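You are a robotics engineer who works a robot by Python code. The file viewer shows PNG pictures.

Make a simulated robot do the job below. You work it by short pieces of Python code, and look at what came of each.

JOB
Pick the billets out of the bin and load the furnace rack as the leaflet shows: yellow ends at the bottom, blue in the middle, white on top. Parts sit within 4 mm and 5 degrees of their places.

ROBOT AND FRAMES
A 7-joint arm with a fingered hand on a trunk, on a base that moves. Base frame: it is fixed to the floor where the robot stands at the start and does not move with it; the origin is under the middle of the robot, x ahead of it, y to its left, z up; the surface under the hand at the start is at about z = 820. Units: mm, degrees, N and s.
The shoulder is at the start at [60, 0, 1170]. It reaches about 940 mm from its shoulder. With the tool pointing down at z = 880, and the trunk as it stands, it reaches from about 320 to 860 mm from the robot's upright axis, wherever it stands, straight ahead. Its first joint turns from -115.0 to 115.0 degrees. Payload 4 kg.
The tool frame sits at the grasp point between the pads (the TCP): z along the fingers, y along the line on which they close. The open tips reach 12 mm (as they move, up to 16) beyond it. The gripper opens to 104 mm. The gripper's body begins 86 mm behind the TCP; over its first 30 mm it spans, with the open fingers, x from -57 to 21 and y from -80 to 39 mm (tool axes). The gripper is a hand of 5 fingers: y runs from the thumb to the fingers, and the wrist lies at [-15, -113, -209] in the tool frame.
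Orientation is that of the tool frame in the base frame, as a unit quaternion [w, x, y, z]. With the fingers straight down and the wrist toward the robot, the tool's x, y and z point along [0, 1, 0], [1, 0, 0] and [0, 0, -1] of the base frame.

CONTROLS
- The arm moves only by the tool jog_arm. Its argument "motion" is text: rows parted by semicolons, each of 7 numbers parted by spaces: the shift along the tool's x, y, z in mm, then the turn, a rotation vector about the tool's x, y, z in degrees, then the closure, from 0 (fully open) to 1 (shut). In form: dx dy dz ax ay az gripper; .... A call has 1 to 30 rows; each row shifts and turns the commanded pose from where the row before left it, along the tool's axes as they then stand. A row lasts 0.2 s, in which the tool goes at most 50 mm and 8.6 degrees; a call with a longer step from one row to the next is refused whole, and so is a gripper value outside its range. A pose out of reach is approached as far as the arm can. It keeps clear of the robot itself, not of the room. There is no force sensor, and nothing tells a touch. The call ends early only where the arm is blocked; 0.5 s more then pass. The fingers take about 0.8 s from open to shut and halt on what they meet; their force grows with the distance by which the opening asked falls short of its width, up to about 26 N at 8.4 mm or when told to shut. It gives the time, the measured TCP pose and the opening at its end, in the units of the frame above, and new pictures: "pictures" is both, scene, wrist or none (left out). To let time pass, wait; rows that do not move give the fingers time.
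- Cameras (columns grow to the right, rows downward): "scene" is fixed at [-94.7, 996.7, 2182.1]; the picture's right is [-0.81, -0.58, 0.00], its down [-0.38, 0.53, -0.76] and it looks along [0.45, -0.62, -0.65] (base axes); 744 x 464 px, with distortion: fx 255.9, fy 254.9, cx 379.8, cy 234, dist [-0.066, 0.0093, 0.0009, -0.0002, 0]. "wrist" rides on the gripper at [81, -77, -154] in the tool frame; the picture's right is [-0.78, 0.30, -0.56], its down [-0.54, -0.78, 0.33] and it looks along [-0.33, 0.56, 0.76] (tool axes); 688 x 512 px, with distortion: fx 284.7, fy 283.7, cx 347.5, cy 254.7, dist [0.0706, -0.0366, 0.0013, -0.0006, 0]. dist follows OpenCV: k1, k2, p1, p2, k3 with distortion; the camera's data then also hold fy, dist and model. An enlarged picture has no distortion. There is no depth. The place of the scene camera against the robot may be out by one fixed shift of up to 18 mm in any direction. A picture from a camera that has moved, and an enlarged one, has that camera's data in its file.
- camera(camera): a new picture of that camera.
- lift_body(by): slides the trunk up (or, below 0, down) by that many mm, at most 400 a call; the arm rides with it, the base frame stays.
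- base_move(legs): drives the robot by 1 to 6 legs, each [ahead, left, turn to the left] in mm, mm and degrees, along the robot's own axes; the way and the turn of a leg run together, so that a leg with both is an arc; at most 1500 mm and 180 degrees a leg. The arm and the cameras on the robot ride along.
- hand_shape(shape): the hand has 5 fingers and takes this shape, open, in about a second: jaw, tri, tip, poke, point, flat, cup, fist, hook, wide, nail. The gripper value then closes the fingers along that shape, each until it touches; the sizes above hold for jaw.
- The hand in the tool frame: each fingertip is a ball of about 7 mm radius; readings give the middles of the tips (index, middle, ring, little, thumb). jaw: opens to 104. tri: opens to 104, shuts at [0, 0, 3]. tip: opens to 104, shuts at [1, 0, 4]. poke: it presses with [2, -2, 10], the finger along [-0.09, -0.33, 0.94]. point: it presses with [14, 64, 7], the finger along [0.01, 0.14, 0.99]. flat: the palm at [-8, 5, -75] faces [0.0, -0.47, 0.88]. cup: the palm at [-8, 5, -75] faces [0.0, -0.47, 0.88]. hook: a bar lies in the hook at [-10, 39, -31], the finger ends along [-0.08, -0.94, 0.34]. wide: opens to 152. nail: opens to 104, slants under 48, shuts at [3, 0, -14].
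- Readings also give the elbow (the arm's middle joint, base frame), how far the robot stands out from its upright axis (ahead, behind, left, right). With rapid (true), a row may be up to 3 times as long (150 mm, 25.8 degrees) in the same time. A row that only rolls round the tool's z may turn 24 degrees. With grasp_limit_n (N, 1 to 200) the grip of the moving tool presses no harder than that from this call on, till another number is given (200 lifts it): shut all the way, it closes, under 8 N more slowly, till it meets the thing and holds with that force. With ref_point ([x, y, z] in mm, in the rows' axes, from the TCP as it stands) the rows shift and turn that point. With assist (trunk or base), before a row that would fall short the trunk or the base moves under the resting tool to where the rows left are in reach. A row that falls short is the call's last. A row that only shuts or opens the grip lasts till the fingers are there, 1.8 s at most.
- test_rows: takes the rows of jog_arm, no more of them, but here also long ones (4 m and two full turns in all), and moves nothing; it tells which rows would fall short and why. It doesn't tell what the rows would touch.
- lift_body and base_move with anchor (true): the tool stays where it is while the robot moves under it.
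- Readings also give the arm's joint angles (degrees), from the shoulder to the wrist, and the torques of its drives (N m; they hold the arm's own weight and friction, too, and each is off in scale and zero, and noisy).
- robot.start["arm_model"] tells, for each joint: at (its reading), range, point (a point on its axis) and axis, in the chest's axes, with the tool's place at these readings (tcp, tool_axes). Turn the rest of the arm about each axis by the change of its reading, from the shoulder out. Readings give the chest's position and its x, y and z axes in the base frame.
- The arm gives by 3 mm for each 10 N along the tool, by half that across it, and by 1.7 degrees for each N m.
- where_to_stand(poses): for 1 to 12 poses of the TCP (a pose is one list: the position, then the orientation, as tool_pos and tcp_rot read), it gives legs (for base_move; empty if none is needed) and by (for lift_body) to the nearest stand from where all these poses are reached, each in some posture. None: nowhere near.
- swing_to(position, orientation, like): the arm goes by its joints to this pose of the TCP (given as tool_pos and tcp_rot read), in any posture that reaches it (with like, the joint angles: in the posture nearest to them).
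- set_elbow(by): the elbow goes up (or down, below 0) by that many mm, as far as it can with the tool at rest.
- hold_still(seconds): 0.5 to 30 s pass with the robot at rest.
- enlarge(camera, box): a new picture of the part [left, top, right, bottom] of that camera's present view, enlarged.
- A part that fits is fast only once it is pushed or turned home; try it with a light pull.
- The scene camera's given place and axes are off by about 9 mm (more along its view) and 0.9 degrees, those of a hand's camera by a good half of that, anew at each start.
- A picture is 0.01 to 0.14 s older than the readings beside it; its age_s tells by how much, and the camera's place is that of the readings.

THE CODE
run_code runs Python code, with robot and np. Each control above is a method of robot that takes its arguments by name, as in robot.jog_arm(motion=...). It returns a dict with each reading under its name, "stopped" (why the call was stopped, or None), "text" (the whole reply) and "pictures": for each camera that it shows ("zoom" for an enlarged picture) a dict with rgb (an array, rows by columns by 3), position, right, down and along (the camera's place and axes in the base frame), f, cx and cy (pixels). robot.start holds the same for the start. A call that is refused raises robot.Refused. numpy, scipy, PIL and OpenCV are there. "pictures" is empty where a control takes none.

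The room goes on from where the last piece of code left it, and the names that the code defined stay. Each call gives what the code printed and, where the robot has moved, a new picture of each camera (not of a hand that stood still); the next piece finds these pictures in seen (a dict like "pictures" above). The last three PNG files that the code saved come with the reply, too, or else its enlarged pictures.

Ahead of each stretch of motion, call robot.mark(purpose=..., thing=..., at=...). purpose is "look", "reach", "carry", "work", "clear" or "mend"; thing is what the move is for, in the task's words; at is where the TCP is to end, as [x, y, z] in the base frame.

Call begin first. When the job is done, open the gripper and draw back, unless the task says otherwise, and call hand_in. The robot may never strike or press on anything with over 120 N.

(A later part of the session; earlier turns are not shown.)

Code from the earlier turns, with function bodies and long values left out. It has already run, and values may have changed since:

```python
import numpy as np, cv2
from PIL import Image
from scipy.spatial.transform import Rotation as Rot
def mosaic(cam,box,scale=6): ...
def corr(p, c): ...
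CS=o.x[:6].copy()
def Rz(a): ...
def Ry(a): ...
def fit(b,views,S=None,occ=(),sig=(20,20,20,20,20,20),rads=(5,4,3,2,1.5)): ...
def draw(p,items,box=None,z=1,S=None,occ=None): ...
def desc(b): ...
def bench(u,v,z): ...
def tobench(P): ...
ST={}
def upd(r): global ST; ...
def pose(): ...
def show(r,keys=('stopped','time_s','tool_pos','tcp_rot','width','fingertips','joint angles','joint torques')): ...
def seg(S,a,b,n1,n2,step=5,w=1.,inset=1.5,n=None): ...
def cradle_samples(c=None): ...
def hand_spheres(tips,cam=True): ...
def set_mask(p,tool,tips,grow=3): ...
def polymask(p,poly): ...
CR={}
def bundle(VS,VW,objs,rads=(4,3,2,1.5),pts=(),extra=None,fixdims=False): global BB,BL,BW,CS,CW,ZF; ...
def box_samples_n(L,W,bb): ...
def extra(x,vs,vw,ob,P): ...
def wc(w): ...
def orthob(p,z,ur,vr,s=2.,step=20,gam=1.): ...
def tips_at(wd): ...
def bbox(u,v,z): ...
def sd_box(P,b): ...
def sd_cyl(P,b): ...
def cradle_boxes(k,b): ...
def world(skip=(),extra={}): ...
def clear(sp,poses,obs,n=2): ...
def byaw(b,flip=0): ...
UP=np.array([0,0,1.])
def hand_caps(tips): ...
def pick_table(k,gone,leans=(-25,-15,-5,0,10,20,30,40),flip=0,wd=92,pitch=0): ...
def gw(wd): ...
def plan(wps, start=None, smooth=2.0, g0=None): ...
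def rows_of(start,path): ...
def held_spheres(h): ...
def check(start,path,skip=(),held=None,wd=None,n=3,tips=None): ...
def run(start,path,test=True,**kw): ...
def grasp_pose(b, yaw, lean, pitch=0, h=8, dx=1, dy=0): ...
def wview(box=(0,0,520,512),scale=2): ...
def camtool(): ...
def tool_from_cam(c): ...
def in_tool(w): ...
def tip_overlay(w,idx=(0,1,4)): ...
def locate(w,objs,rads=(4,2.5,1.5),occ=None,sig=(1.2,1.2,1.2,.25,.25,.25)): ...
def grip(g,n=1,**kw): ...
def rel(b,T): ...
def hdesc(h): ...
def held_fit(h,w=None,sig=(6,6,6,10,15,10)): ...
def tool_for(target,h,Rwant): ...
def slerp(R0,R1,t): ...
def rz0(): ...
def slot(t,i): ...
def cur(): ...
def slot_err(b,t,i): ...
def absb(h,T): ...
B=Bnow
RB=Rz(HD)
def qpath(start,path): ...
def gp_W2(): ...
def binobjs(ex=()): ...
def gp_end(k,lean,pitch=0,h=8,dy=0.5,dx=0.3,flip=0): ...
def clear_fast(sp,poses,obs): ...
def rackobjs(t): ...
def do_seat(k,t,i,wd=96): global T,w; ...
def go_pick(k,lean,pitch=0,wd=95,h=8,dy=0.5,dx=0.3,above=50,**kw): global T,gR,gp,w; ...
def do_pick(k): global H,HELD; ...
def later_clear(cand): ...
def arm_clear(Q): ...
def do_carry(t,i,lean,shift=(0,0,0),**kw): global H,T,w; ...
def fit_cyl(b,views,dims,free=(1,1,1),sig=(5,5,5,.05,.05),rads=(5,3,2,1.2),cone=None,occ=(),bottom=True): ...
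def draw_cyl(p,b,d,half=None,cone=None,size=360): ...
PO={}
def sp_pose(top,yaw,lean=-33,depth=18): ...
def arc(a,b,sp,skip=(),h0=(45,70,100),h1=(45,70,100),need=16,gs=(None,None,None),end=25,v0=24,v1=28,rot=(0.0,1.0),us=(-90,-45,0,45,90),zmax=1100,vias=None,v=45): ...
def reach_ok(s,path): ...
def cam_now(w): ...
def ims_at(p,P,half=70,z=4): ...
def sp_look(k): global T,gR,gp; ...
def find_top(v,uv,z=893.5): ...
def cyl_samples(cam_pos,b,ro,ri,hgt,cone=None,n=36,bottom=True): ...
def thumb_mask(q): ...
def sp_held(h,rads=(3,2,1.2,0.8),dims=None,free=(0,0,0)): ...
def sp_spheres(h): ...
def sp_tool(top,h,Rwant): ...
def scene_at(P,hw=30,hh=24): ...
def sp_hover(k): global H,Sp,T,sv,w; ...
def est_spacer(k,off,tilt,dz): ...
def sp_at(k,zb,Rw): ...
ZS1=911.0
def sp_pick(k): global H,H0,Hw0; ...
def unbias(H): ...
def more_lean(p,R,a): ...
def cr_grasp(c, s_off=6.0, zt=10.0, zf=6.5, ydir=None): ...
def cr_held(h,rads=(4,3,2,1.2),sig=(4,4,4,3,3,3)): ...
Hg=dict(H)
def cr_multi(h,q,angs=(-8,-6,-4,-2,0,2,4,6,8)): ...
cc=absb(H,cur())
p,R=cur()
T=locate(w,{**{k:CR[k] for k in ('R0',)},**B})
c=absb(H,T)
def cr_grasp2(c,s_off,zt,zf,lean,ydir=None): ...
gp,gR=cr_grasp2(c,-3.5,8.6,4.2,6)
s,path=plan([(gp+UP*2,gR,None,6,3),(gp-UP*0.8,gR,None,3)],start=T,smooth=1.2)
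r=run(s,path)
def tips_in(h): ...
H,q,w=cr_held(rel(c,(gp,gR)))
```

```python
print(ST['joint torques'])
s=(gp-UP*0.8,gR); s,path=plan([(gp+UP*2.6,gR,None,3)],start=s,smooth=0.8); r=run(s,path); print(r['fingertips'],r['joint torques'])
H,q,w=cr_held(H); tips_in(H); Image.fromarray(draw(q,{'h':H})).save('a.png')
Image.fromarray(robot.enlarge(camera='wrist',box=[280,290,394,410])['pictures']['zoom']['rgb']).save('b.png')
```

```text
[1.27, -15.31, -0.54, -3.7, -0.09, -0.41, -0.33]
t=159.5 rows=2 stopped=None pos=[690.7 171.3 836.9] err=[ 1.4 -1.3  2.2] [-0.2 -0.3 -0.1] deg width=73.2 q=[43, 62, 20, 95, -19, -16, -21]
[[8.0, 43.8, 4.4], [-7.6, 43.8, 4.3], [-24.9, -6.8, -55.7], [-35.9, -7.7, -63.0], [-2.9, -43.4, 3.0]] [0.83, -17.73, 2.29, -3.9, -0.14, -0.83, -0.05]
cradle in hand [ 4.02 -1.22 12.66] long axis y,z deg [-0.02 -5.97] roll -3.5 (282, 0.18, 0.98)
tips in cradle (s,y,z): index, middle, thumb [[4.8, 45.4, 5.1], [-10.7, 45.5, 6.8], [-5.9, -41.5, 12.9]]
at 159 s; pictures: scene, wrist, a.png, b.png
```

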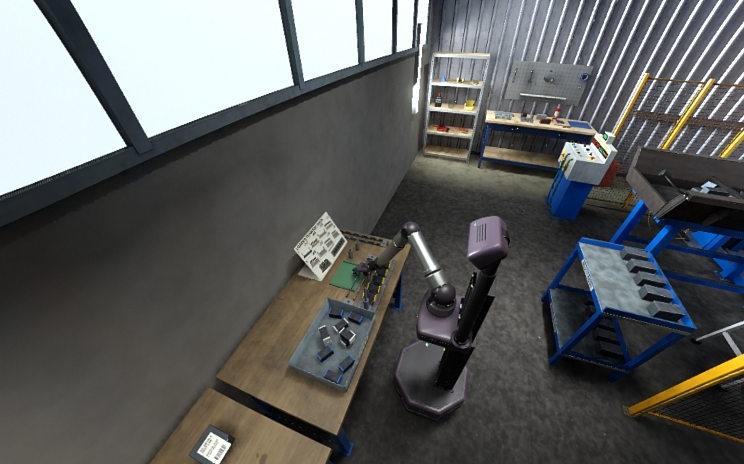

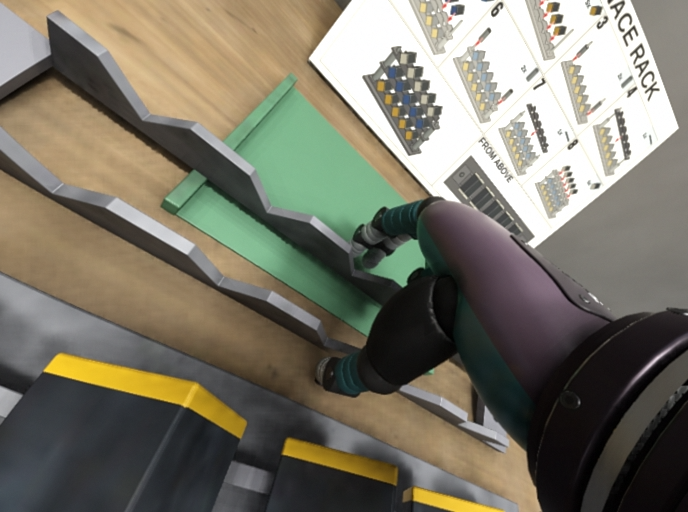

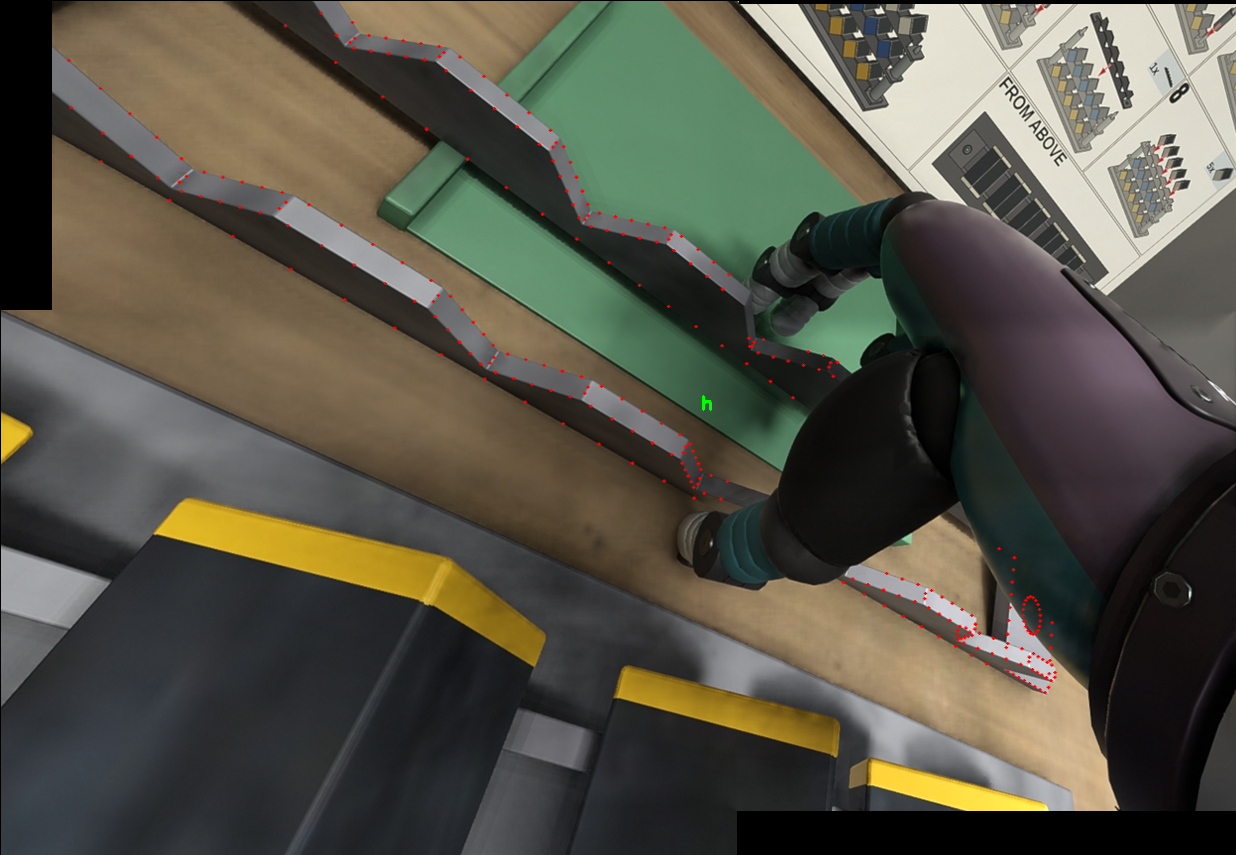

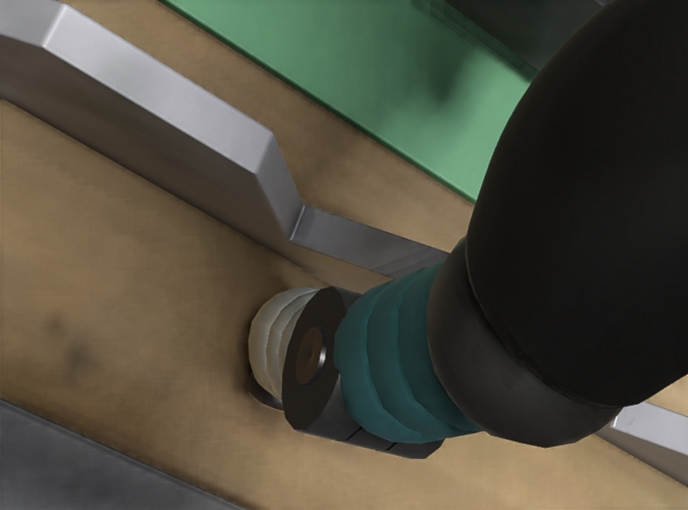

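```python
r=grip(1.0,4); H,q,w=cr_held(H); tips_in(H); Hg=dict(H)
robot.mark(purpose='carry',thing='second tier of the rack',at=bench(0,-3,ZS1+13).tolist())
s=(gp+UP*2.6,gR); s,path=plan([(gp+UP*20,gR,None,7)],start=s,smooth=1.5); r=run(s,path); print(r['fingertips'],r['joint torques'],r['width'])
w=wview((0,100,600,512)); q=in_tool(w); H=cr_multi(Hg,q,angs=(-4,-2,0,2,4)); tips_in(H)
cc=absb(H,cur()); print(tobench(np.array([cc['c']+cc['R']@[sx*225,sy*29,0] for sx in(-1,1) for sy in (-1,1)]))); Image.fromarray(draw(q,{'h':H})).save('a.png')
```

```text
grip t=161.6 46.4 [[8.0, 29.6, 4.1], [-7.9, 29.9, 3.3], [-25.4, -7.5, -62.9], [-35.7, -7.5, -68.0], [-0.6, -36.5, 3.2]] [690.9, 170.8, 836.9] None
cradle in hand [ 4.64 -1.34 12.61] long axis y,z deg [ 0.05 -6.05] roll -3.3 (273, 0.19, 0.97)
tips in cradle (s,y,z): index, middle, thumb [[4.3, 31.3, 6.3], [-11.5, 31.8, 8.8], [-4.3, -34.5, 11.9]]
t=162.9 rows=4 stopped=None pos=[690.  172.5 852.8] err=[ 0.7 -0.1  0.7] [-0.1 -0.6 -0.1] deg width=44.2 q=[43, 60, 20, 97, -19, -15, -21]
[[9.1, 29.9, 4.7], [-7.9, 29.9, 3.3], [-25.6, -4.4, -64.7], [-37.3, -6.7, -71.4], [0.6, -36.7, 3.1]] [-0.01, -25.67, 4.87, -6.59, -0.09, -2.46, 0.17] 44.2
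cradle in hand [ 4.81 -2.02 14.26] long axis y,z deg [-0.33 -2.42] roll -2.9 (249, 0.17, 0.96)
tips in cradle (s,y,z): index, middle, thumb [[4.5, 32.4, 7.7], [-12.4, 32.4, 9.9], [-3.5, -34.1, 13.1]]
[[  94.34  222.73  818.66]
 [ 151.38  223.24  829.18]
 [  93.36 -226.45  845.89]
 [ 150.39 -225.93  856.41]]
at 163 s; pictures: scene, wrist, a.png
```

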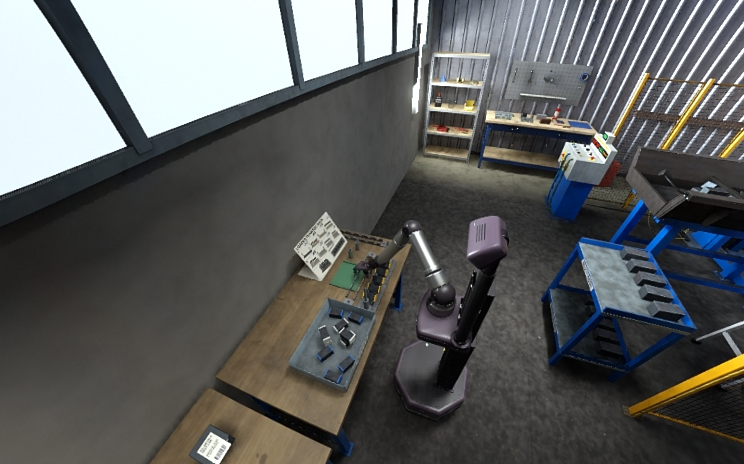

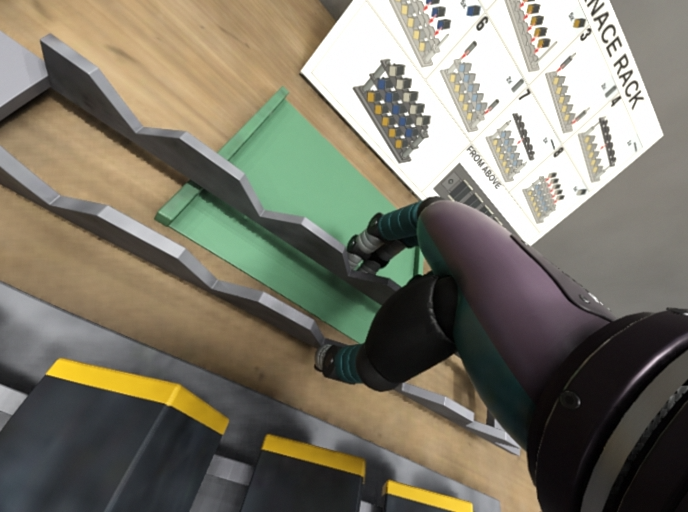

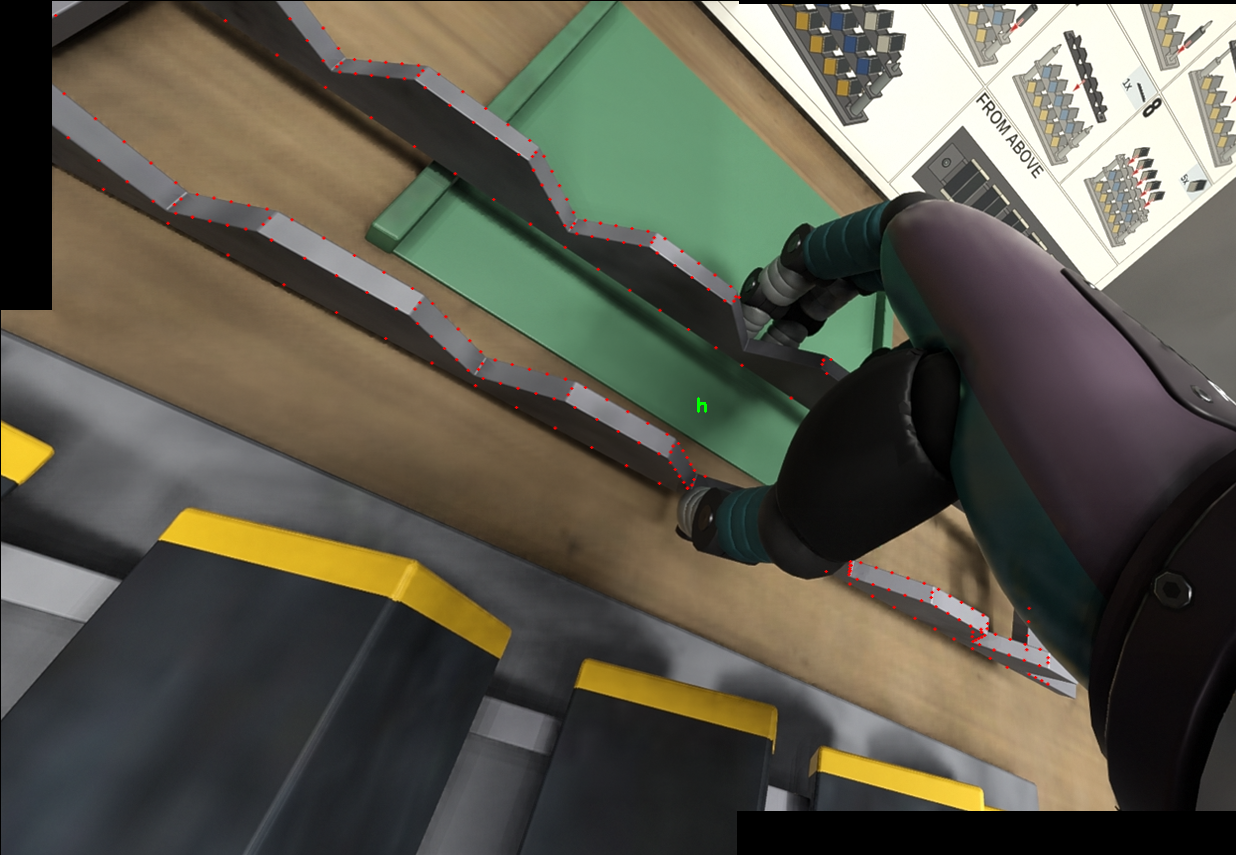

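```python
s=(gp+UP*20,gR); p2,R2=more_lean(gp+UP*24,gR,5.0)
s,path=plan([(p2,R2,None,5,2)],start=s,smooth=1.5); r=run(s,path); print(r['fingertips'],r['joint torques'],r['width'])
w=wview((0,100,600,512)); q=in_tool(w); H=cr_multi(H,q,angs=(-6,-4,-2,0,2)); tips_in(H)
cc=absb(H,cur()); print(tobench(np.array([cc['c']+cc['R']@[sx*225,sy*29,0] for sx in(-1,1) for sy in (-1,1)]))); Image.fromarray(draw(q,{'h':H})).save('a.png')
```

```text
t=164.1 rows=4 stopped=None pos=[690.  171.8 858.3] err=[ 0.7 -0.5  2.2] [-0.1 -0.8 -0.2] deg width=44.2 q=[51, 62, 29, 95, -25, -10, -20]
[[9.1, 29.5, 4.2], [-7.5, 29.5, 5.1], [-25.6, -4.4, -64.7], [-37.3, -6.7, -71.4], [-0.4, -36.2, 3.3]] [-0.06, -24.47, 6.58, -7.17, -0.06, -2.46, 0.18] 44.2
cradle in hand [ 3.72 -2.18 15.02] long axis y,z deg [-1.21  1.85] roll -2.4 (249, 0.16, 0.98)
tips in cradle (s,y,z): index, middle, thumb [[4.4, 32.2, 9.6], [-12.2, 31.8, 8.2], [-3.8, -33.6, 13.0]]
[[  90.57  222.18  825.2 ]
 [ 147.66  223.48  835.33]
 [  96.76 -227.2   847.97]
 [ 153.86 -225.9   858.11]]
at 164 s; pictures: scene, wrist, a.png
```

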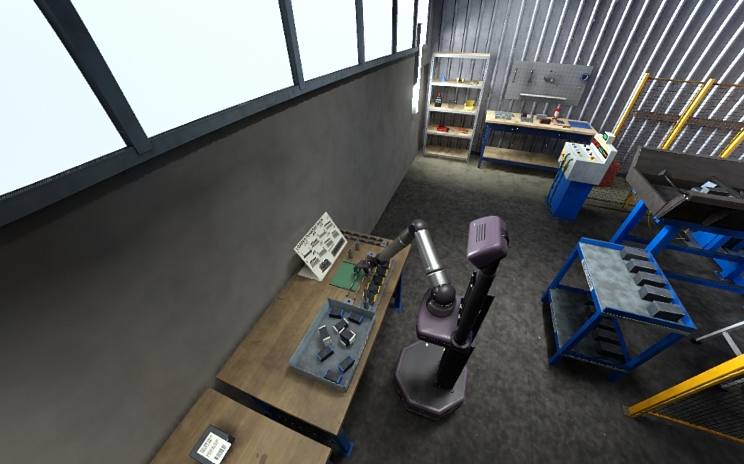

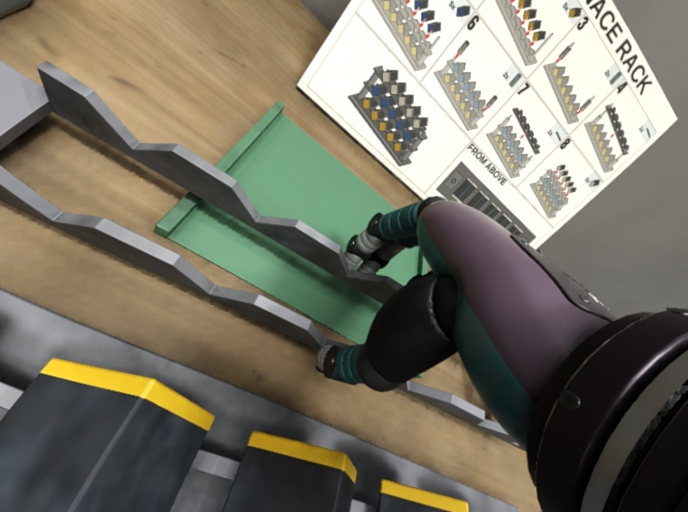

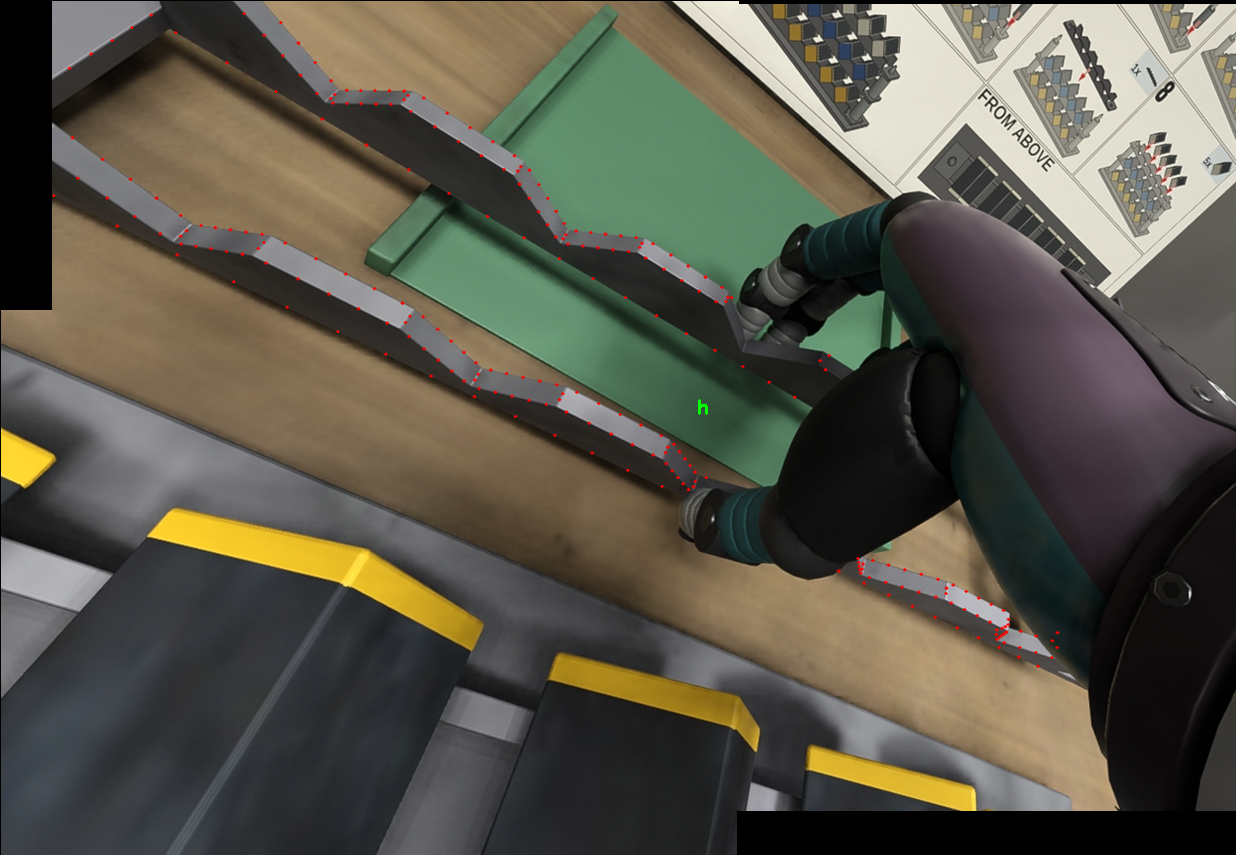

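```python
r=upd(robot.hold_still(seconds=1.5)); print(r['fingertips'],r['joint torques'],r['width'])
w=wview((0,100,600,512)); q=in_tool(w); H=cr_multi(H,q,angs=(-4,-2,0,2)); tips_in(H)
cc=absb(H,cur()); print(tobench(np.array([cc['c']+cc['R']@[sx*225,sy*29,0] for sx in(-1,1) for sy in (-1,1)])))
Image.fromarray(robot.enlarge(camera='wrist',box=[320,210,434,320])['pictures']['zoom']['rgb']).save('b.png')
Image.fromarray(robot.enlarge(camera='scene',box=[335,250,395,300])['pictures']['zoom']['rgb']).save('a.png')
```

```text
[[8.8, 29.7, 4.8], [-8.8, 29.6, 4.4], [-25.6, -4.4, -64.7], [-37.3, -6.7, -71.4], [0.1, -37.2, 2.8]] [-0.96, -24.7, 6.17, -6.62, 0.02, -2.58, 0.22] 44.1
cradle in hand [ 3.91 -2.03 15.1 ] long axis y,z deg [0.73 2.14] roll -2.4 (256, 0.14, 0.98)
tips in cradle (s,y,z): index, middle, thumb [[4.9, 32.1, 9.1], [-12.7, 32.2, 8.9], [-4.7, -34.6, 13.6]]
[[  98.47  223.33  825.01]
 [ 155.56  222.69  835.23]
 [  89.29 -225.99  847.82]
 [ 146.38 -226.64  858.05]]
at 166 s; pictures: scene, wrist, b.png, a.png
```

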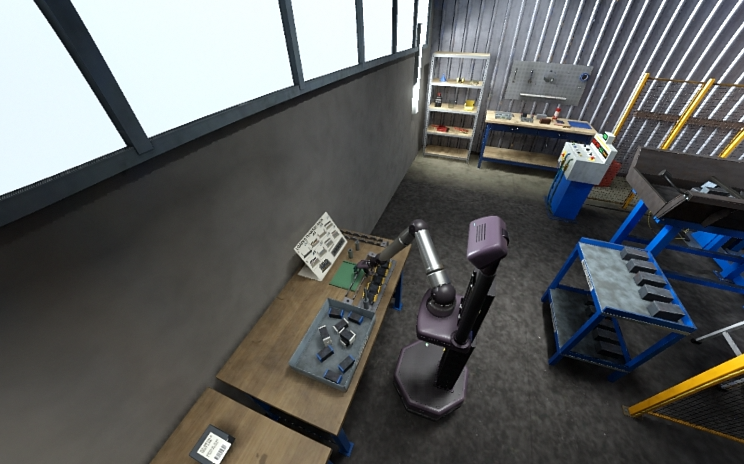

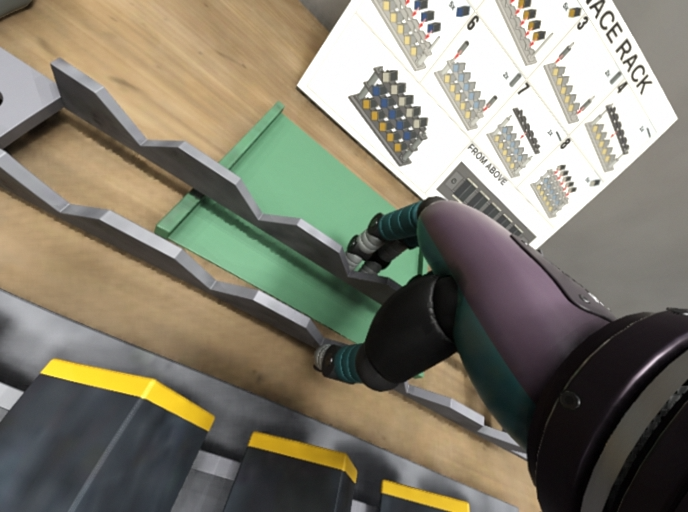

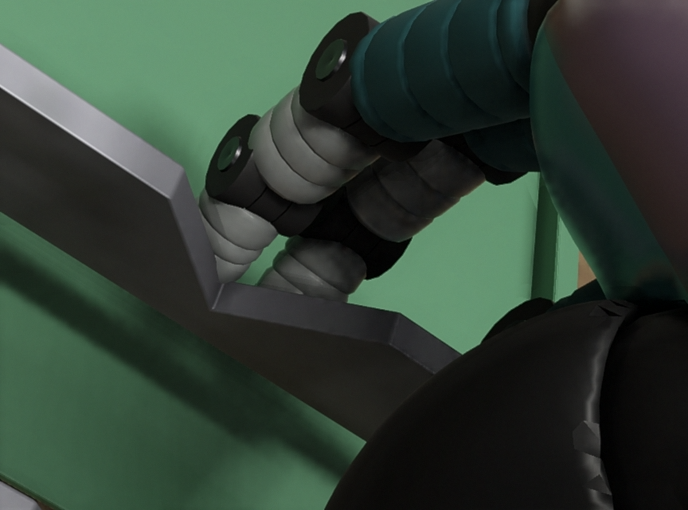

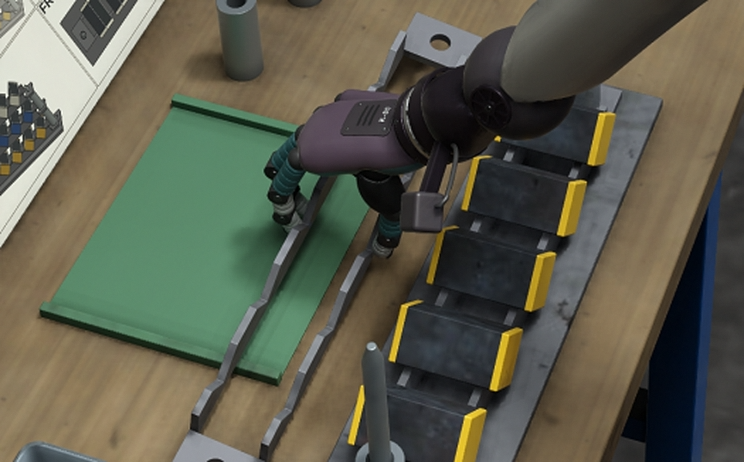

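```python
def quick(h):
    z=robot.enlarge(camera='wrist',box=[0,40,344,296])['pictures']['zoom']; q=in_tool(z); q['cam']='wrist'
    set_mask(q,(np.zeros(3),np.eye(3)),ST['fingertips'])
    best=None
    for a in (-1.5,0,1.5):
        h1=dict(h); Rr=Rz(a); h1['R']=Rr@h['R']
        h2,ql=fit(h1,[q],S=h['S'],sig=(1,1,1,1,3,3),rads=(4,2.5,1.2))
        if best is None or ql[0]*ql[2]>best[1][0]*best[1][2]: best=(h2,ql)
    h2,ql=best; ax=h2['R'][:,0]*np.sign(h2['R'][0,0]); return h2,np.degrees(ax[1:]).round(2),ql
for i in range(4):
    h2,a,ql=quick(H); print(ST['time_s'],h2['c'],a,ql)
    r=upd(robot.hold_still(seconds=0.5))
h2,a,ql=quick(H); print(ST['time_s'],h2['c'],a,ql)
```

```text
165.6 [ 3.82 -2.22 14.81] [0.78 2.2 ] (185, 0.16, 0.99)
166.1 [ 3.83 -2.23 14.82] [0.7  2.15] (185, 0.15, 1.0)
166.6 [ 3.68 -2.22 14.9 ] [0.56 2.34] (185, 0.15, 1.0)
167.1 [ 3.08 -2.28 14.87] [-0.56  2.55] (179, 0.16, 1.0)
167.6 [ 3.08 -2.28 14.88] [-0.54  2.56] (179, 0.16, 0.99)
at 168 s; pictures: scene, wrist, 600_zoom.png, 602_zoom.png, 604_zoom.png
```

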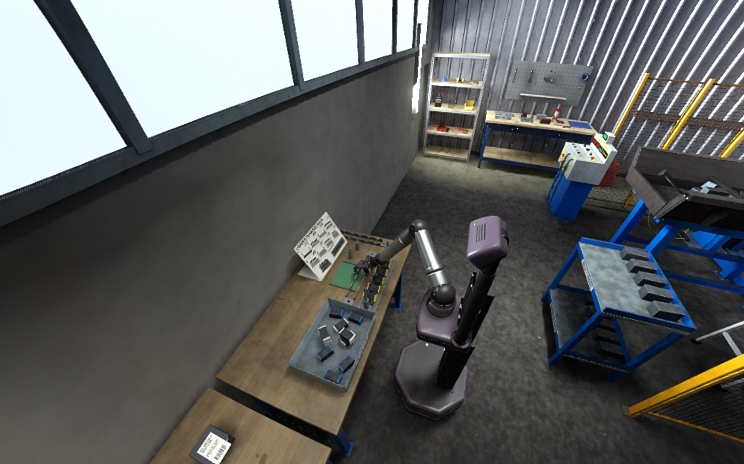

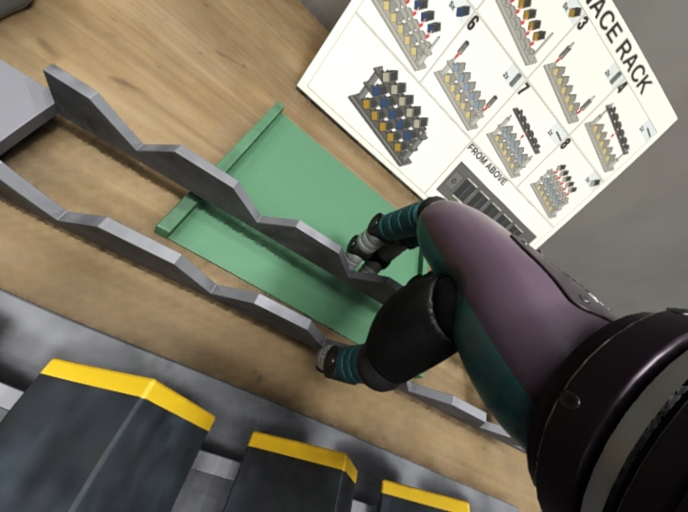

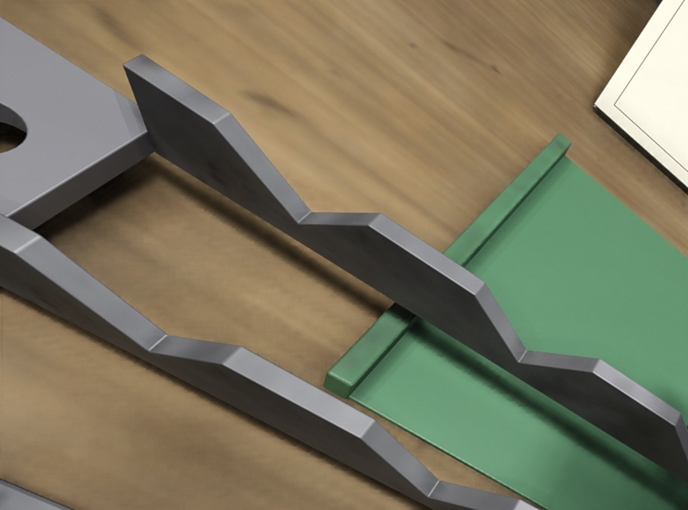

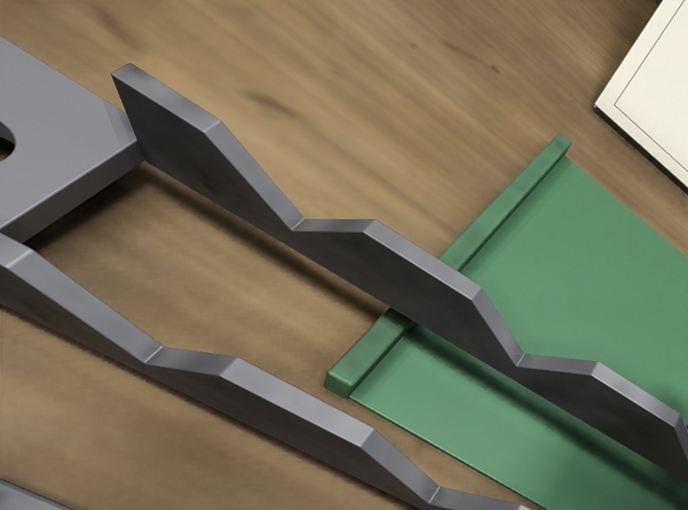

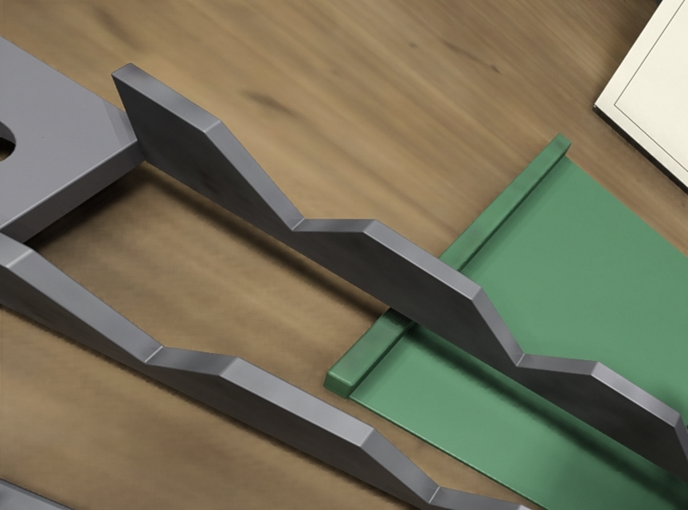

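```python
H=h2
def cr_target(z,h,Rw):
    tg=dict(c=np.r_[(PO['postL']['c'][:2]+PO['postR']['c'][:2])/2,z],R=CR['R0']['R'])
    best=min((np.eye(3),Rz(180)),key=lambda S:np.linalg.norm(Rot.from_matrix(tg['R']@S@h['R'].T@Rw.T).as_rotvec()))
    R=tg['R']@best@h['R'].T; return tg['c']-R@h['c'],R
def cr_spheres(h):
    pts=np.array([[x,y,z] for x in np.linspace(-222,222,38) for y in(-26,0,26) for z in(3,)],float); return np.c_[pts@h['R'].T+h['c'],np.full(len(pts),4.)]
Hm=dict(H); Hm['R']=Ry(-0.6)@Rz(0.5)@H['R']; ax=Hm['R'][:,0]*np.sign(Hm['R'][0,0]); print(np.degrees(ax[1:]))
start=(p2,R2); pp,pR=cr_target(1052,Hm,R2)
s,path=plan([(p2+UP*25,slerp(R2,pR,.15),None,12),(p2+UP*150+(pp-p2)*[.1,.1,0],slerp(R2,pR,.8),None,30,3),(pp+UP*4+(p2-pp)*[.55,.55,0],pR,None,30),(pp,pR,None,22)],start=start,smooth=3)
print(check(s,path[2:],held=cr_spheres(H),wd=58,n=3,skip=('C1',)))
r=run(s,path); print(r['fingertips'],r['width'])
def cr_hover(name):
    global H,T,w,cc
    w=wview((0,0,600,512)); q=in_tool(w); H=cr_multi(H,q,angs=(-3,-1.5,0,1.5)); tips_in(H)
    T=locate(w,{**{k:CR[k] for k in CR if k!=name},**B})
    sv=corr(mosaic('scene',[345,225,410,310]),CS); set_mask(sv,T,ST['fingertips'],grow=6)
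    c0=absb(H,T); c0['S']=H['S']; cc,ql=fit(c0,[wc(w),sv],S=H['S'],sig=(2,2,2,1,1,1),rads=(3,2,1.2))
    for n,c_ in (('wrist',c0),('both',cc)):
        hs=sorted([c_['c']+c_['R']@[sx*205,0,0] for sx in(-1,1)],key=lambda x:-x[1])
        print(n,'L',((hs[0]-PO['postL']['c'])@RB).round(1),'R',((hs[1]-PO['postR']['c'])@RB).round(1),'roll',np.degrees(c_['R'][:,2]@RB)[0].round(1))
    print(ql); Image.fromarray(draw(wc(w),{'h':cc})).save('a.png'); Image.fromarray(draw(sv,{'h':cc},z=1.5)).save('b.png')
cr_hover('C1')
```

```text
[-0.04  3.16]
[(15.6, 'tray', 0, [117.0, -3.0, 17.0]), (16.4, 'table', 0, [225.0, -30.0, 23.0]), (19.2, 'postR', 12, [-207.0, -0.0, 2.0])]
t=171.1 rows=15 stopped=None pos=[ 573.4  139.4 1066. ] err=[-1.2  0.2 -0.6] [-0.1 -0.5 -0.1] deg width=43.8 q=[84, 32, 59, 109, -13, 24, -25]
[[8.6, 29.8, 3.9], [-8.8, 29.6, 4.4], [-25.6, -4.4, -64.7], [-37.3, -6.7, -71.4], [-1.5, -37.6, 3.1]] 43.8
cradle in hand [ 1.64 -1.97 17.02] long axis y,z deg [-0.2 10.1] roll -1.2 (291, 0.27, 0.92)
tips in cradle (s,y,z): index, middle, thumb [[4.4, 32.1, 13.5], [-12.6, 31.7, 9.9], [-5.4, -35.4, 13.9]]
locate n=752 med=0.44 in=0.83 dv=[-0.17  1.19  0.41  0.07  0.12  0.06] tool-reading=[-0.48  0.37 -1.29] [-0.01 -0.16  0.02]
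wrist L [-2.3 -1.8 -7.2] R [ 0.2  0.9 44.9] roll 0.5
both L [-2.1 -2.  -7.7] R [ 0.   0.8 46. ] roll 0.4
(570, 0.22, 0.96)
at 171 s; pictures: scene, wrist, a.png, b.png
```

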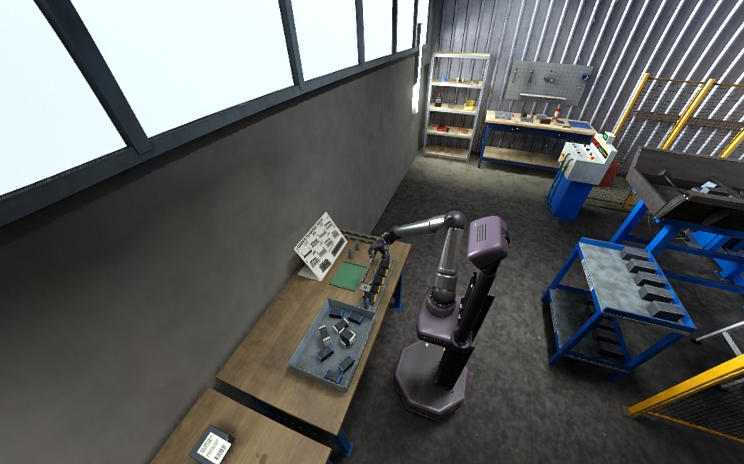

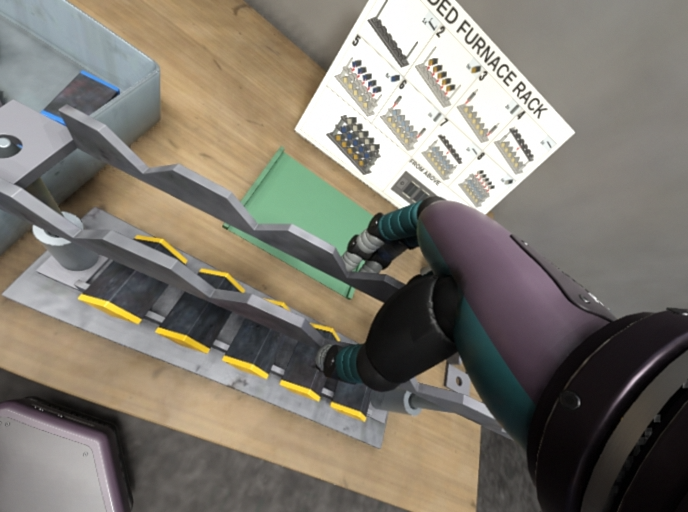

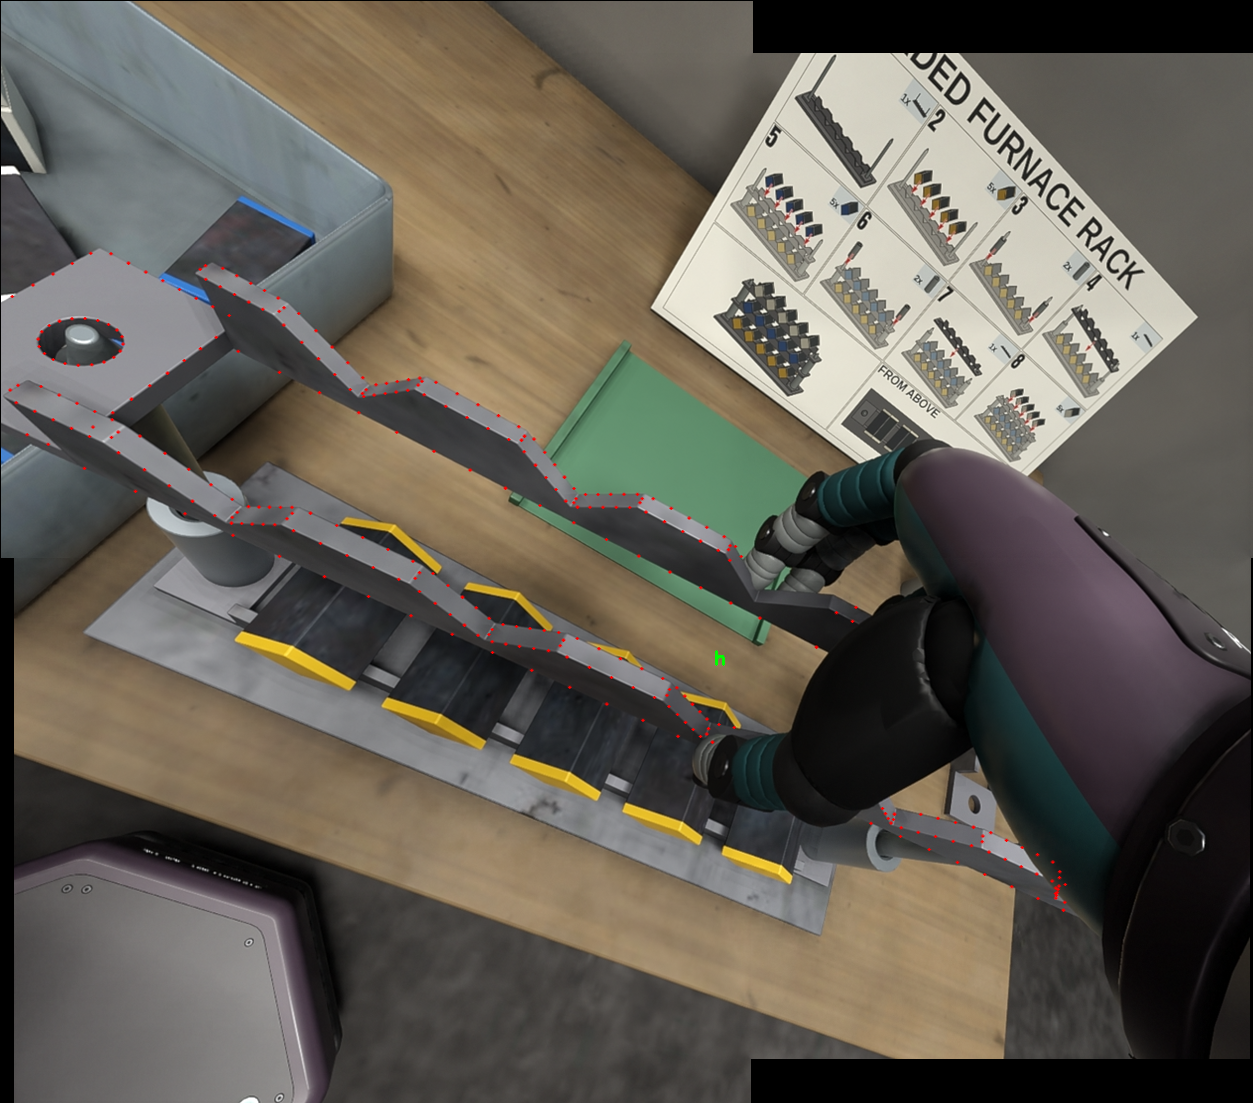

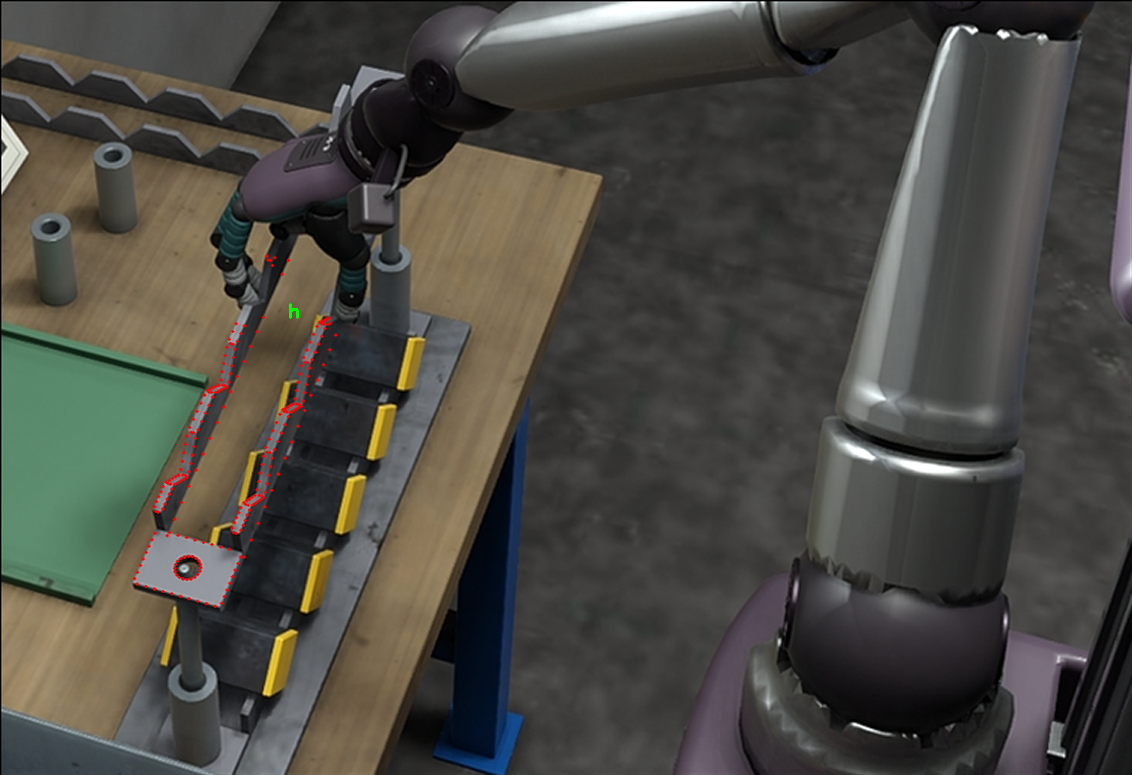

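```python
robot.mark(purpose='work',thing='second tier of the rack',at=bench(0,-3,ZS1+16).tolist())
p,R=T; p1,R1=more_lean(p+RB@[1.0,0.6,-24],R,4.0)
s,path=plan([(p1,R1,None,7,1.5)],start=T,smooth=1.5); r=run(s,path); print(r['fingertips'],r['width'])
cr_hover('C1')
```

```text
t=172.9 rows=5 stopped=None pos=[ 574.4  140.6 1041.9] err=[0.6 0.2 1.2] [ 0.  -0.  -0.1] deg width=43.6 q=[84, 38, 58, 108, -13, 24, -26]
[[8.6, 29.8, 3.9], [-8.9, 29.8, 5.0], [-25.6, -4.4, -64.7], [-37.3, -6.7, -71.4], [-1.5, -37.6, 3.1]] 43.6
cradle in hand [ 1.44 -1.84 17.03] long axis y,z deg [-0.27 10.62] roll -1.2 (299, 0.18, 0.97)
tips in cradle (s,y,z): index, middle, thumb [[4.5, 32.0, 13.6], [-12.5, 31.8, 9.2], [-5.3, -35.5, 13.9]]
locate n=794 med=0.45 in=0.83 dv=[-0.59  1.29 -0.85  0.04 -0.06  0.06] tool-reading=[-0.41 -0.44 -0.21] [0.1  0.01 0.2 ]
wrist L [ -1.2   0.6 -17.2] R [1.7 0.8 9.2] roll 0.5
both L [ -1.2   0.5 -17.1] R [1.6 0.7 9.4] roll 0.5
(560, 0.18, 0.96)
at 173 s; pictures: scene, wrist, a.png, b.png
```

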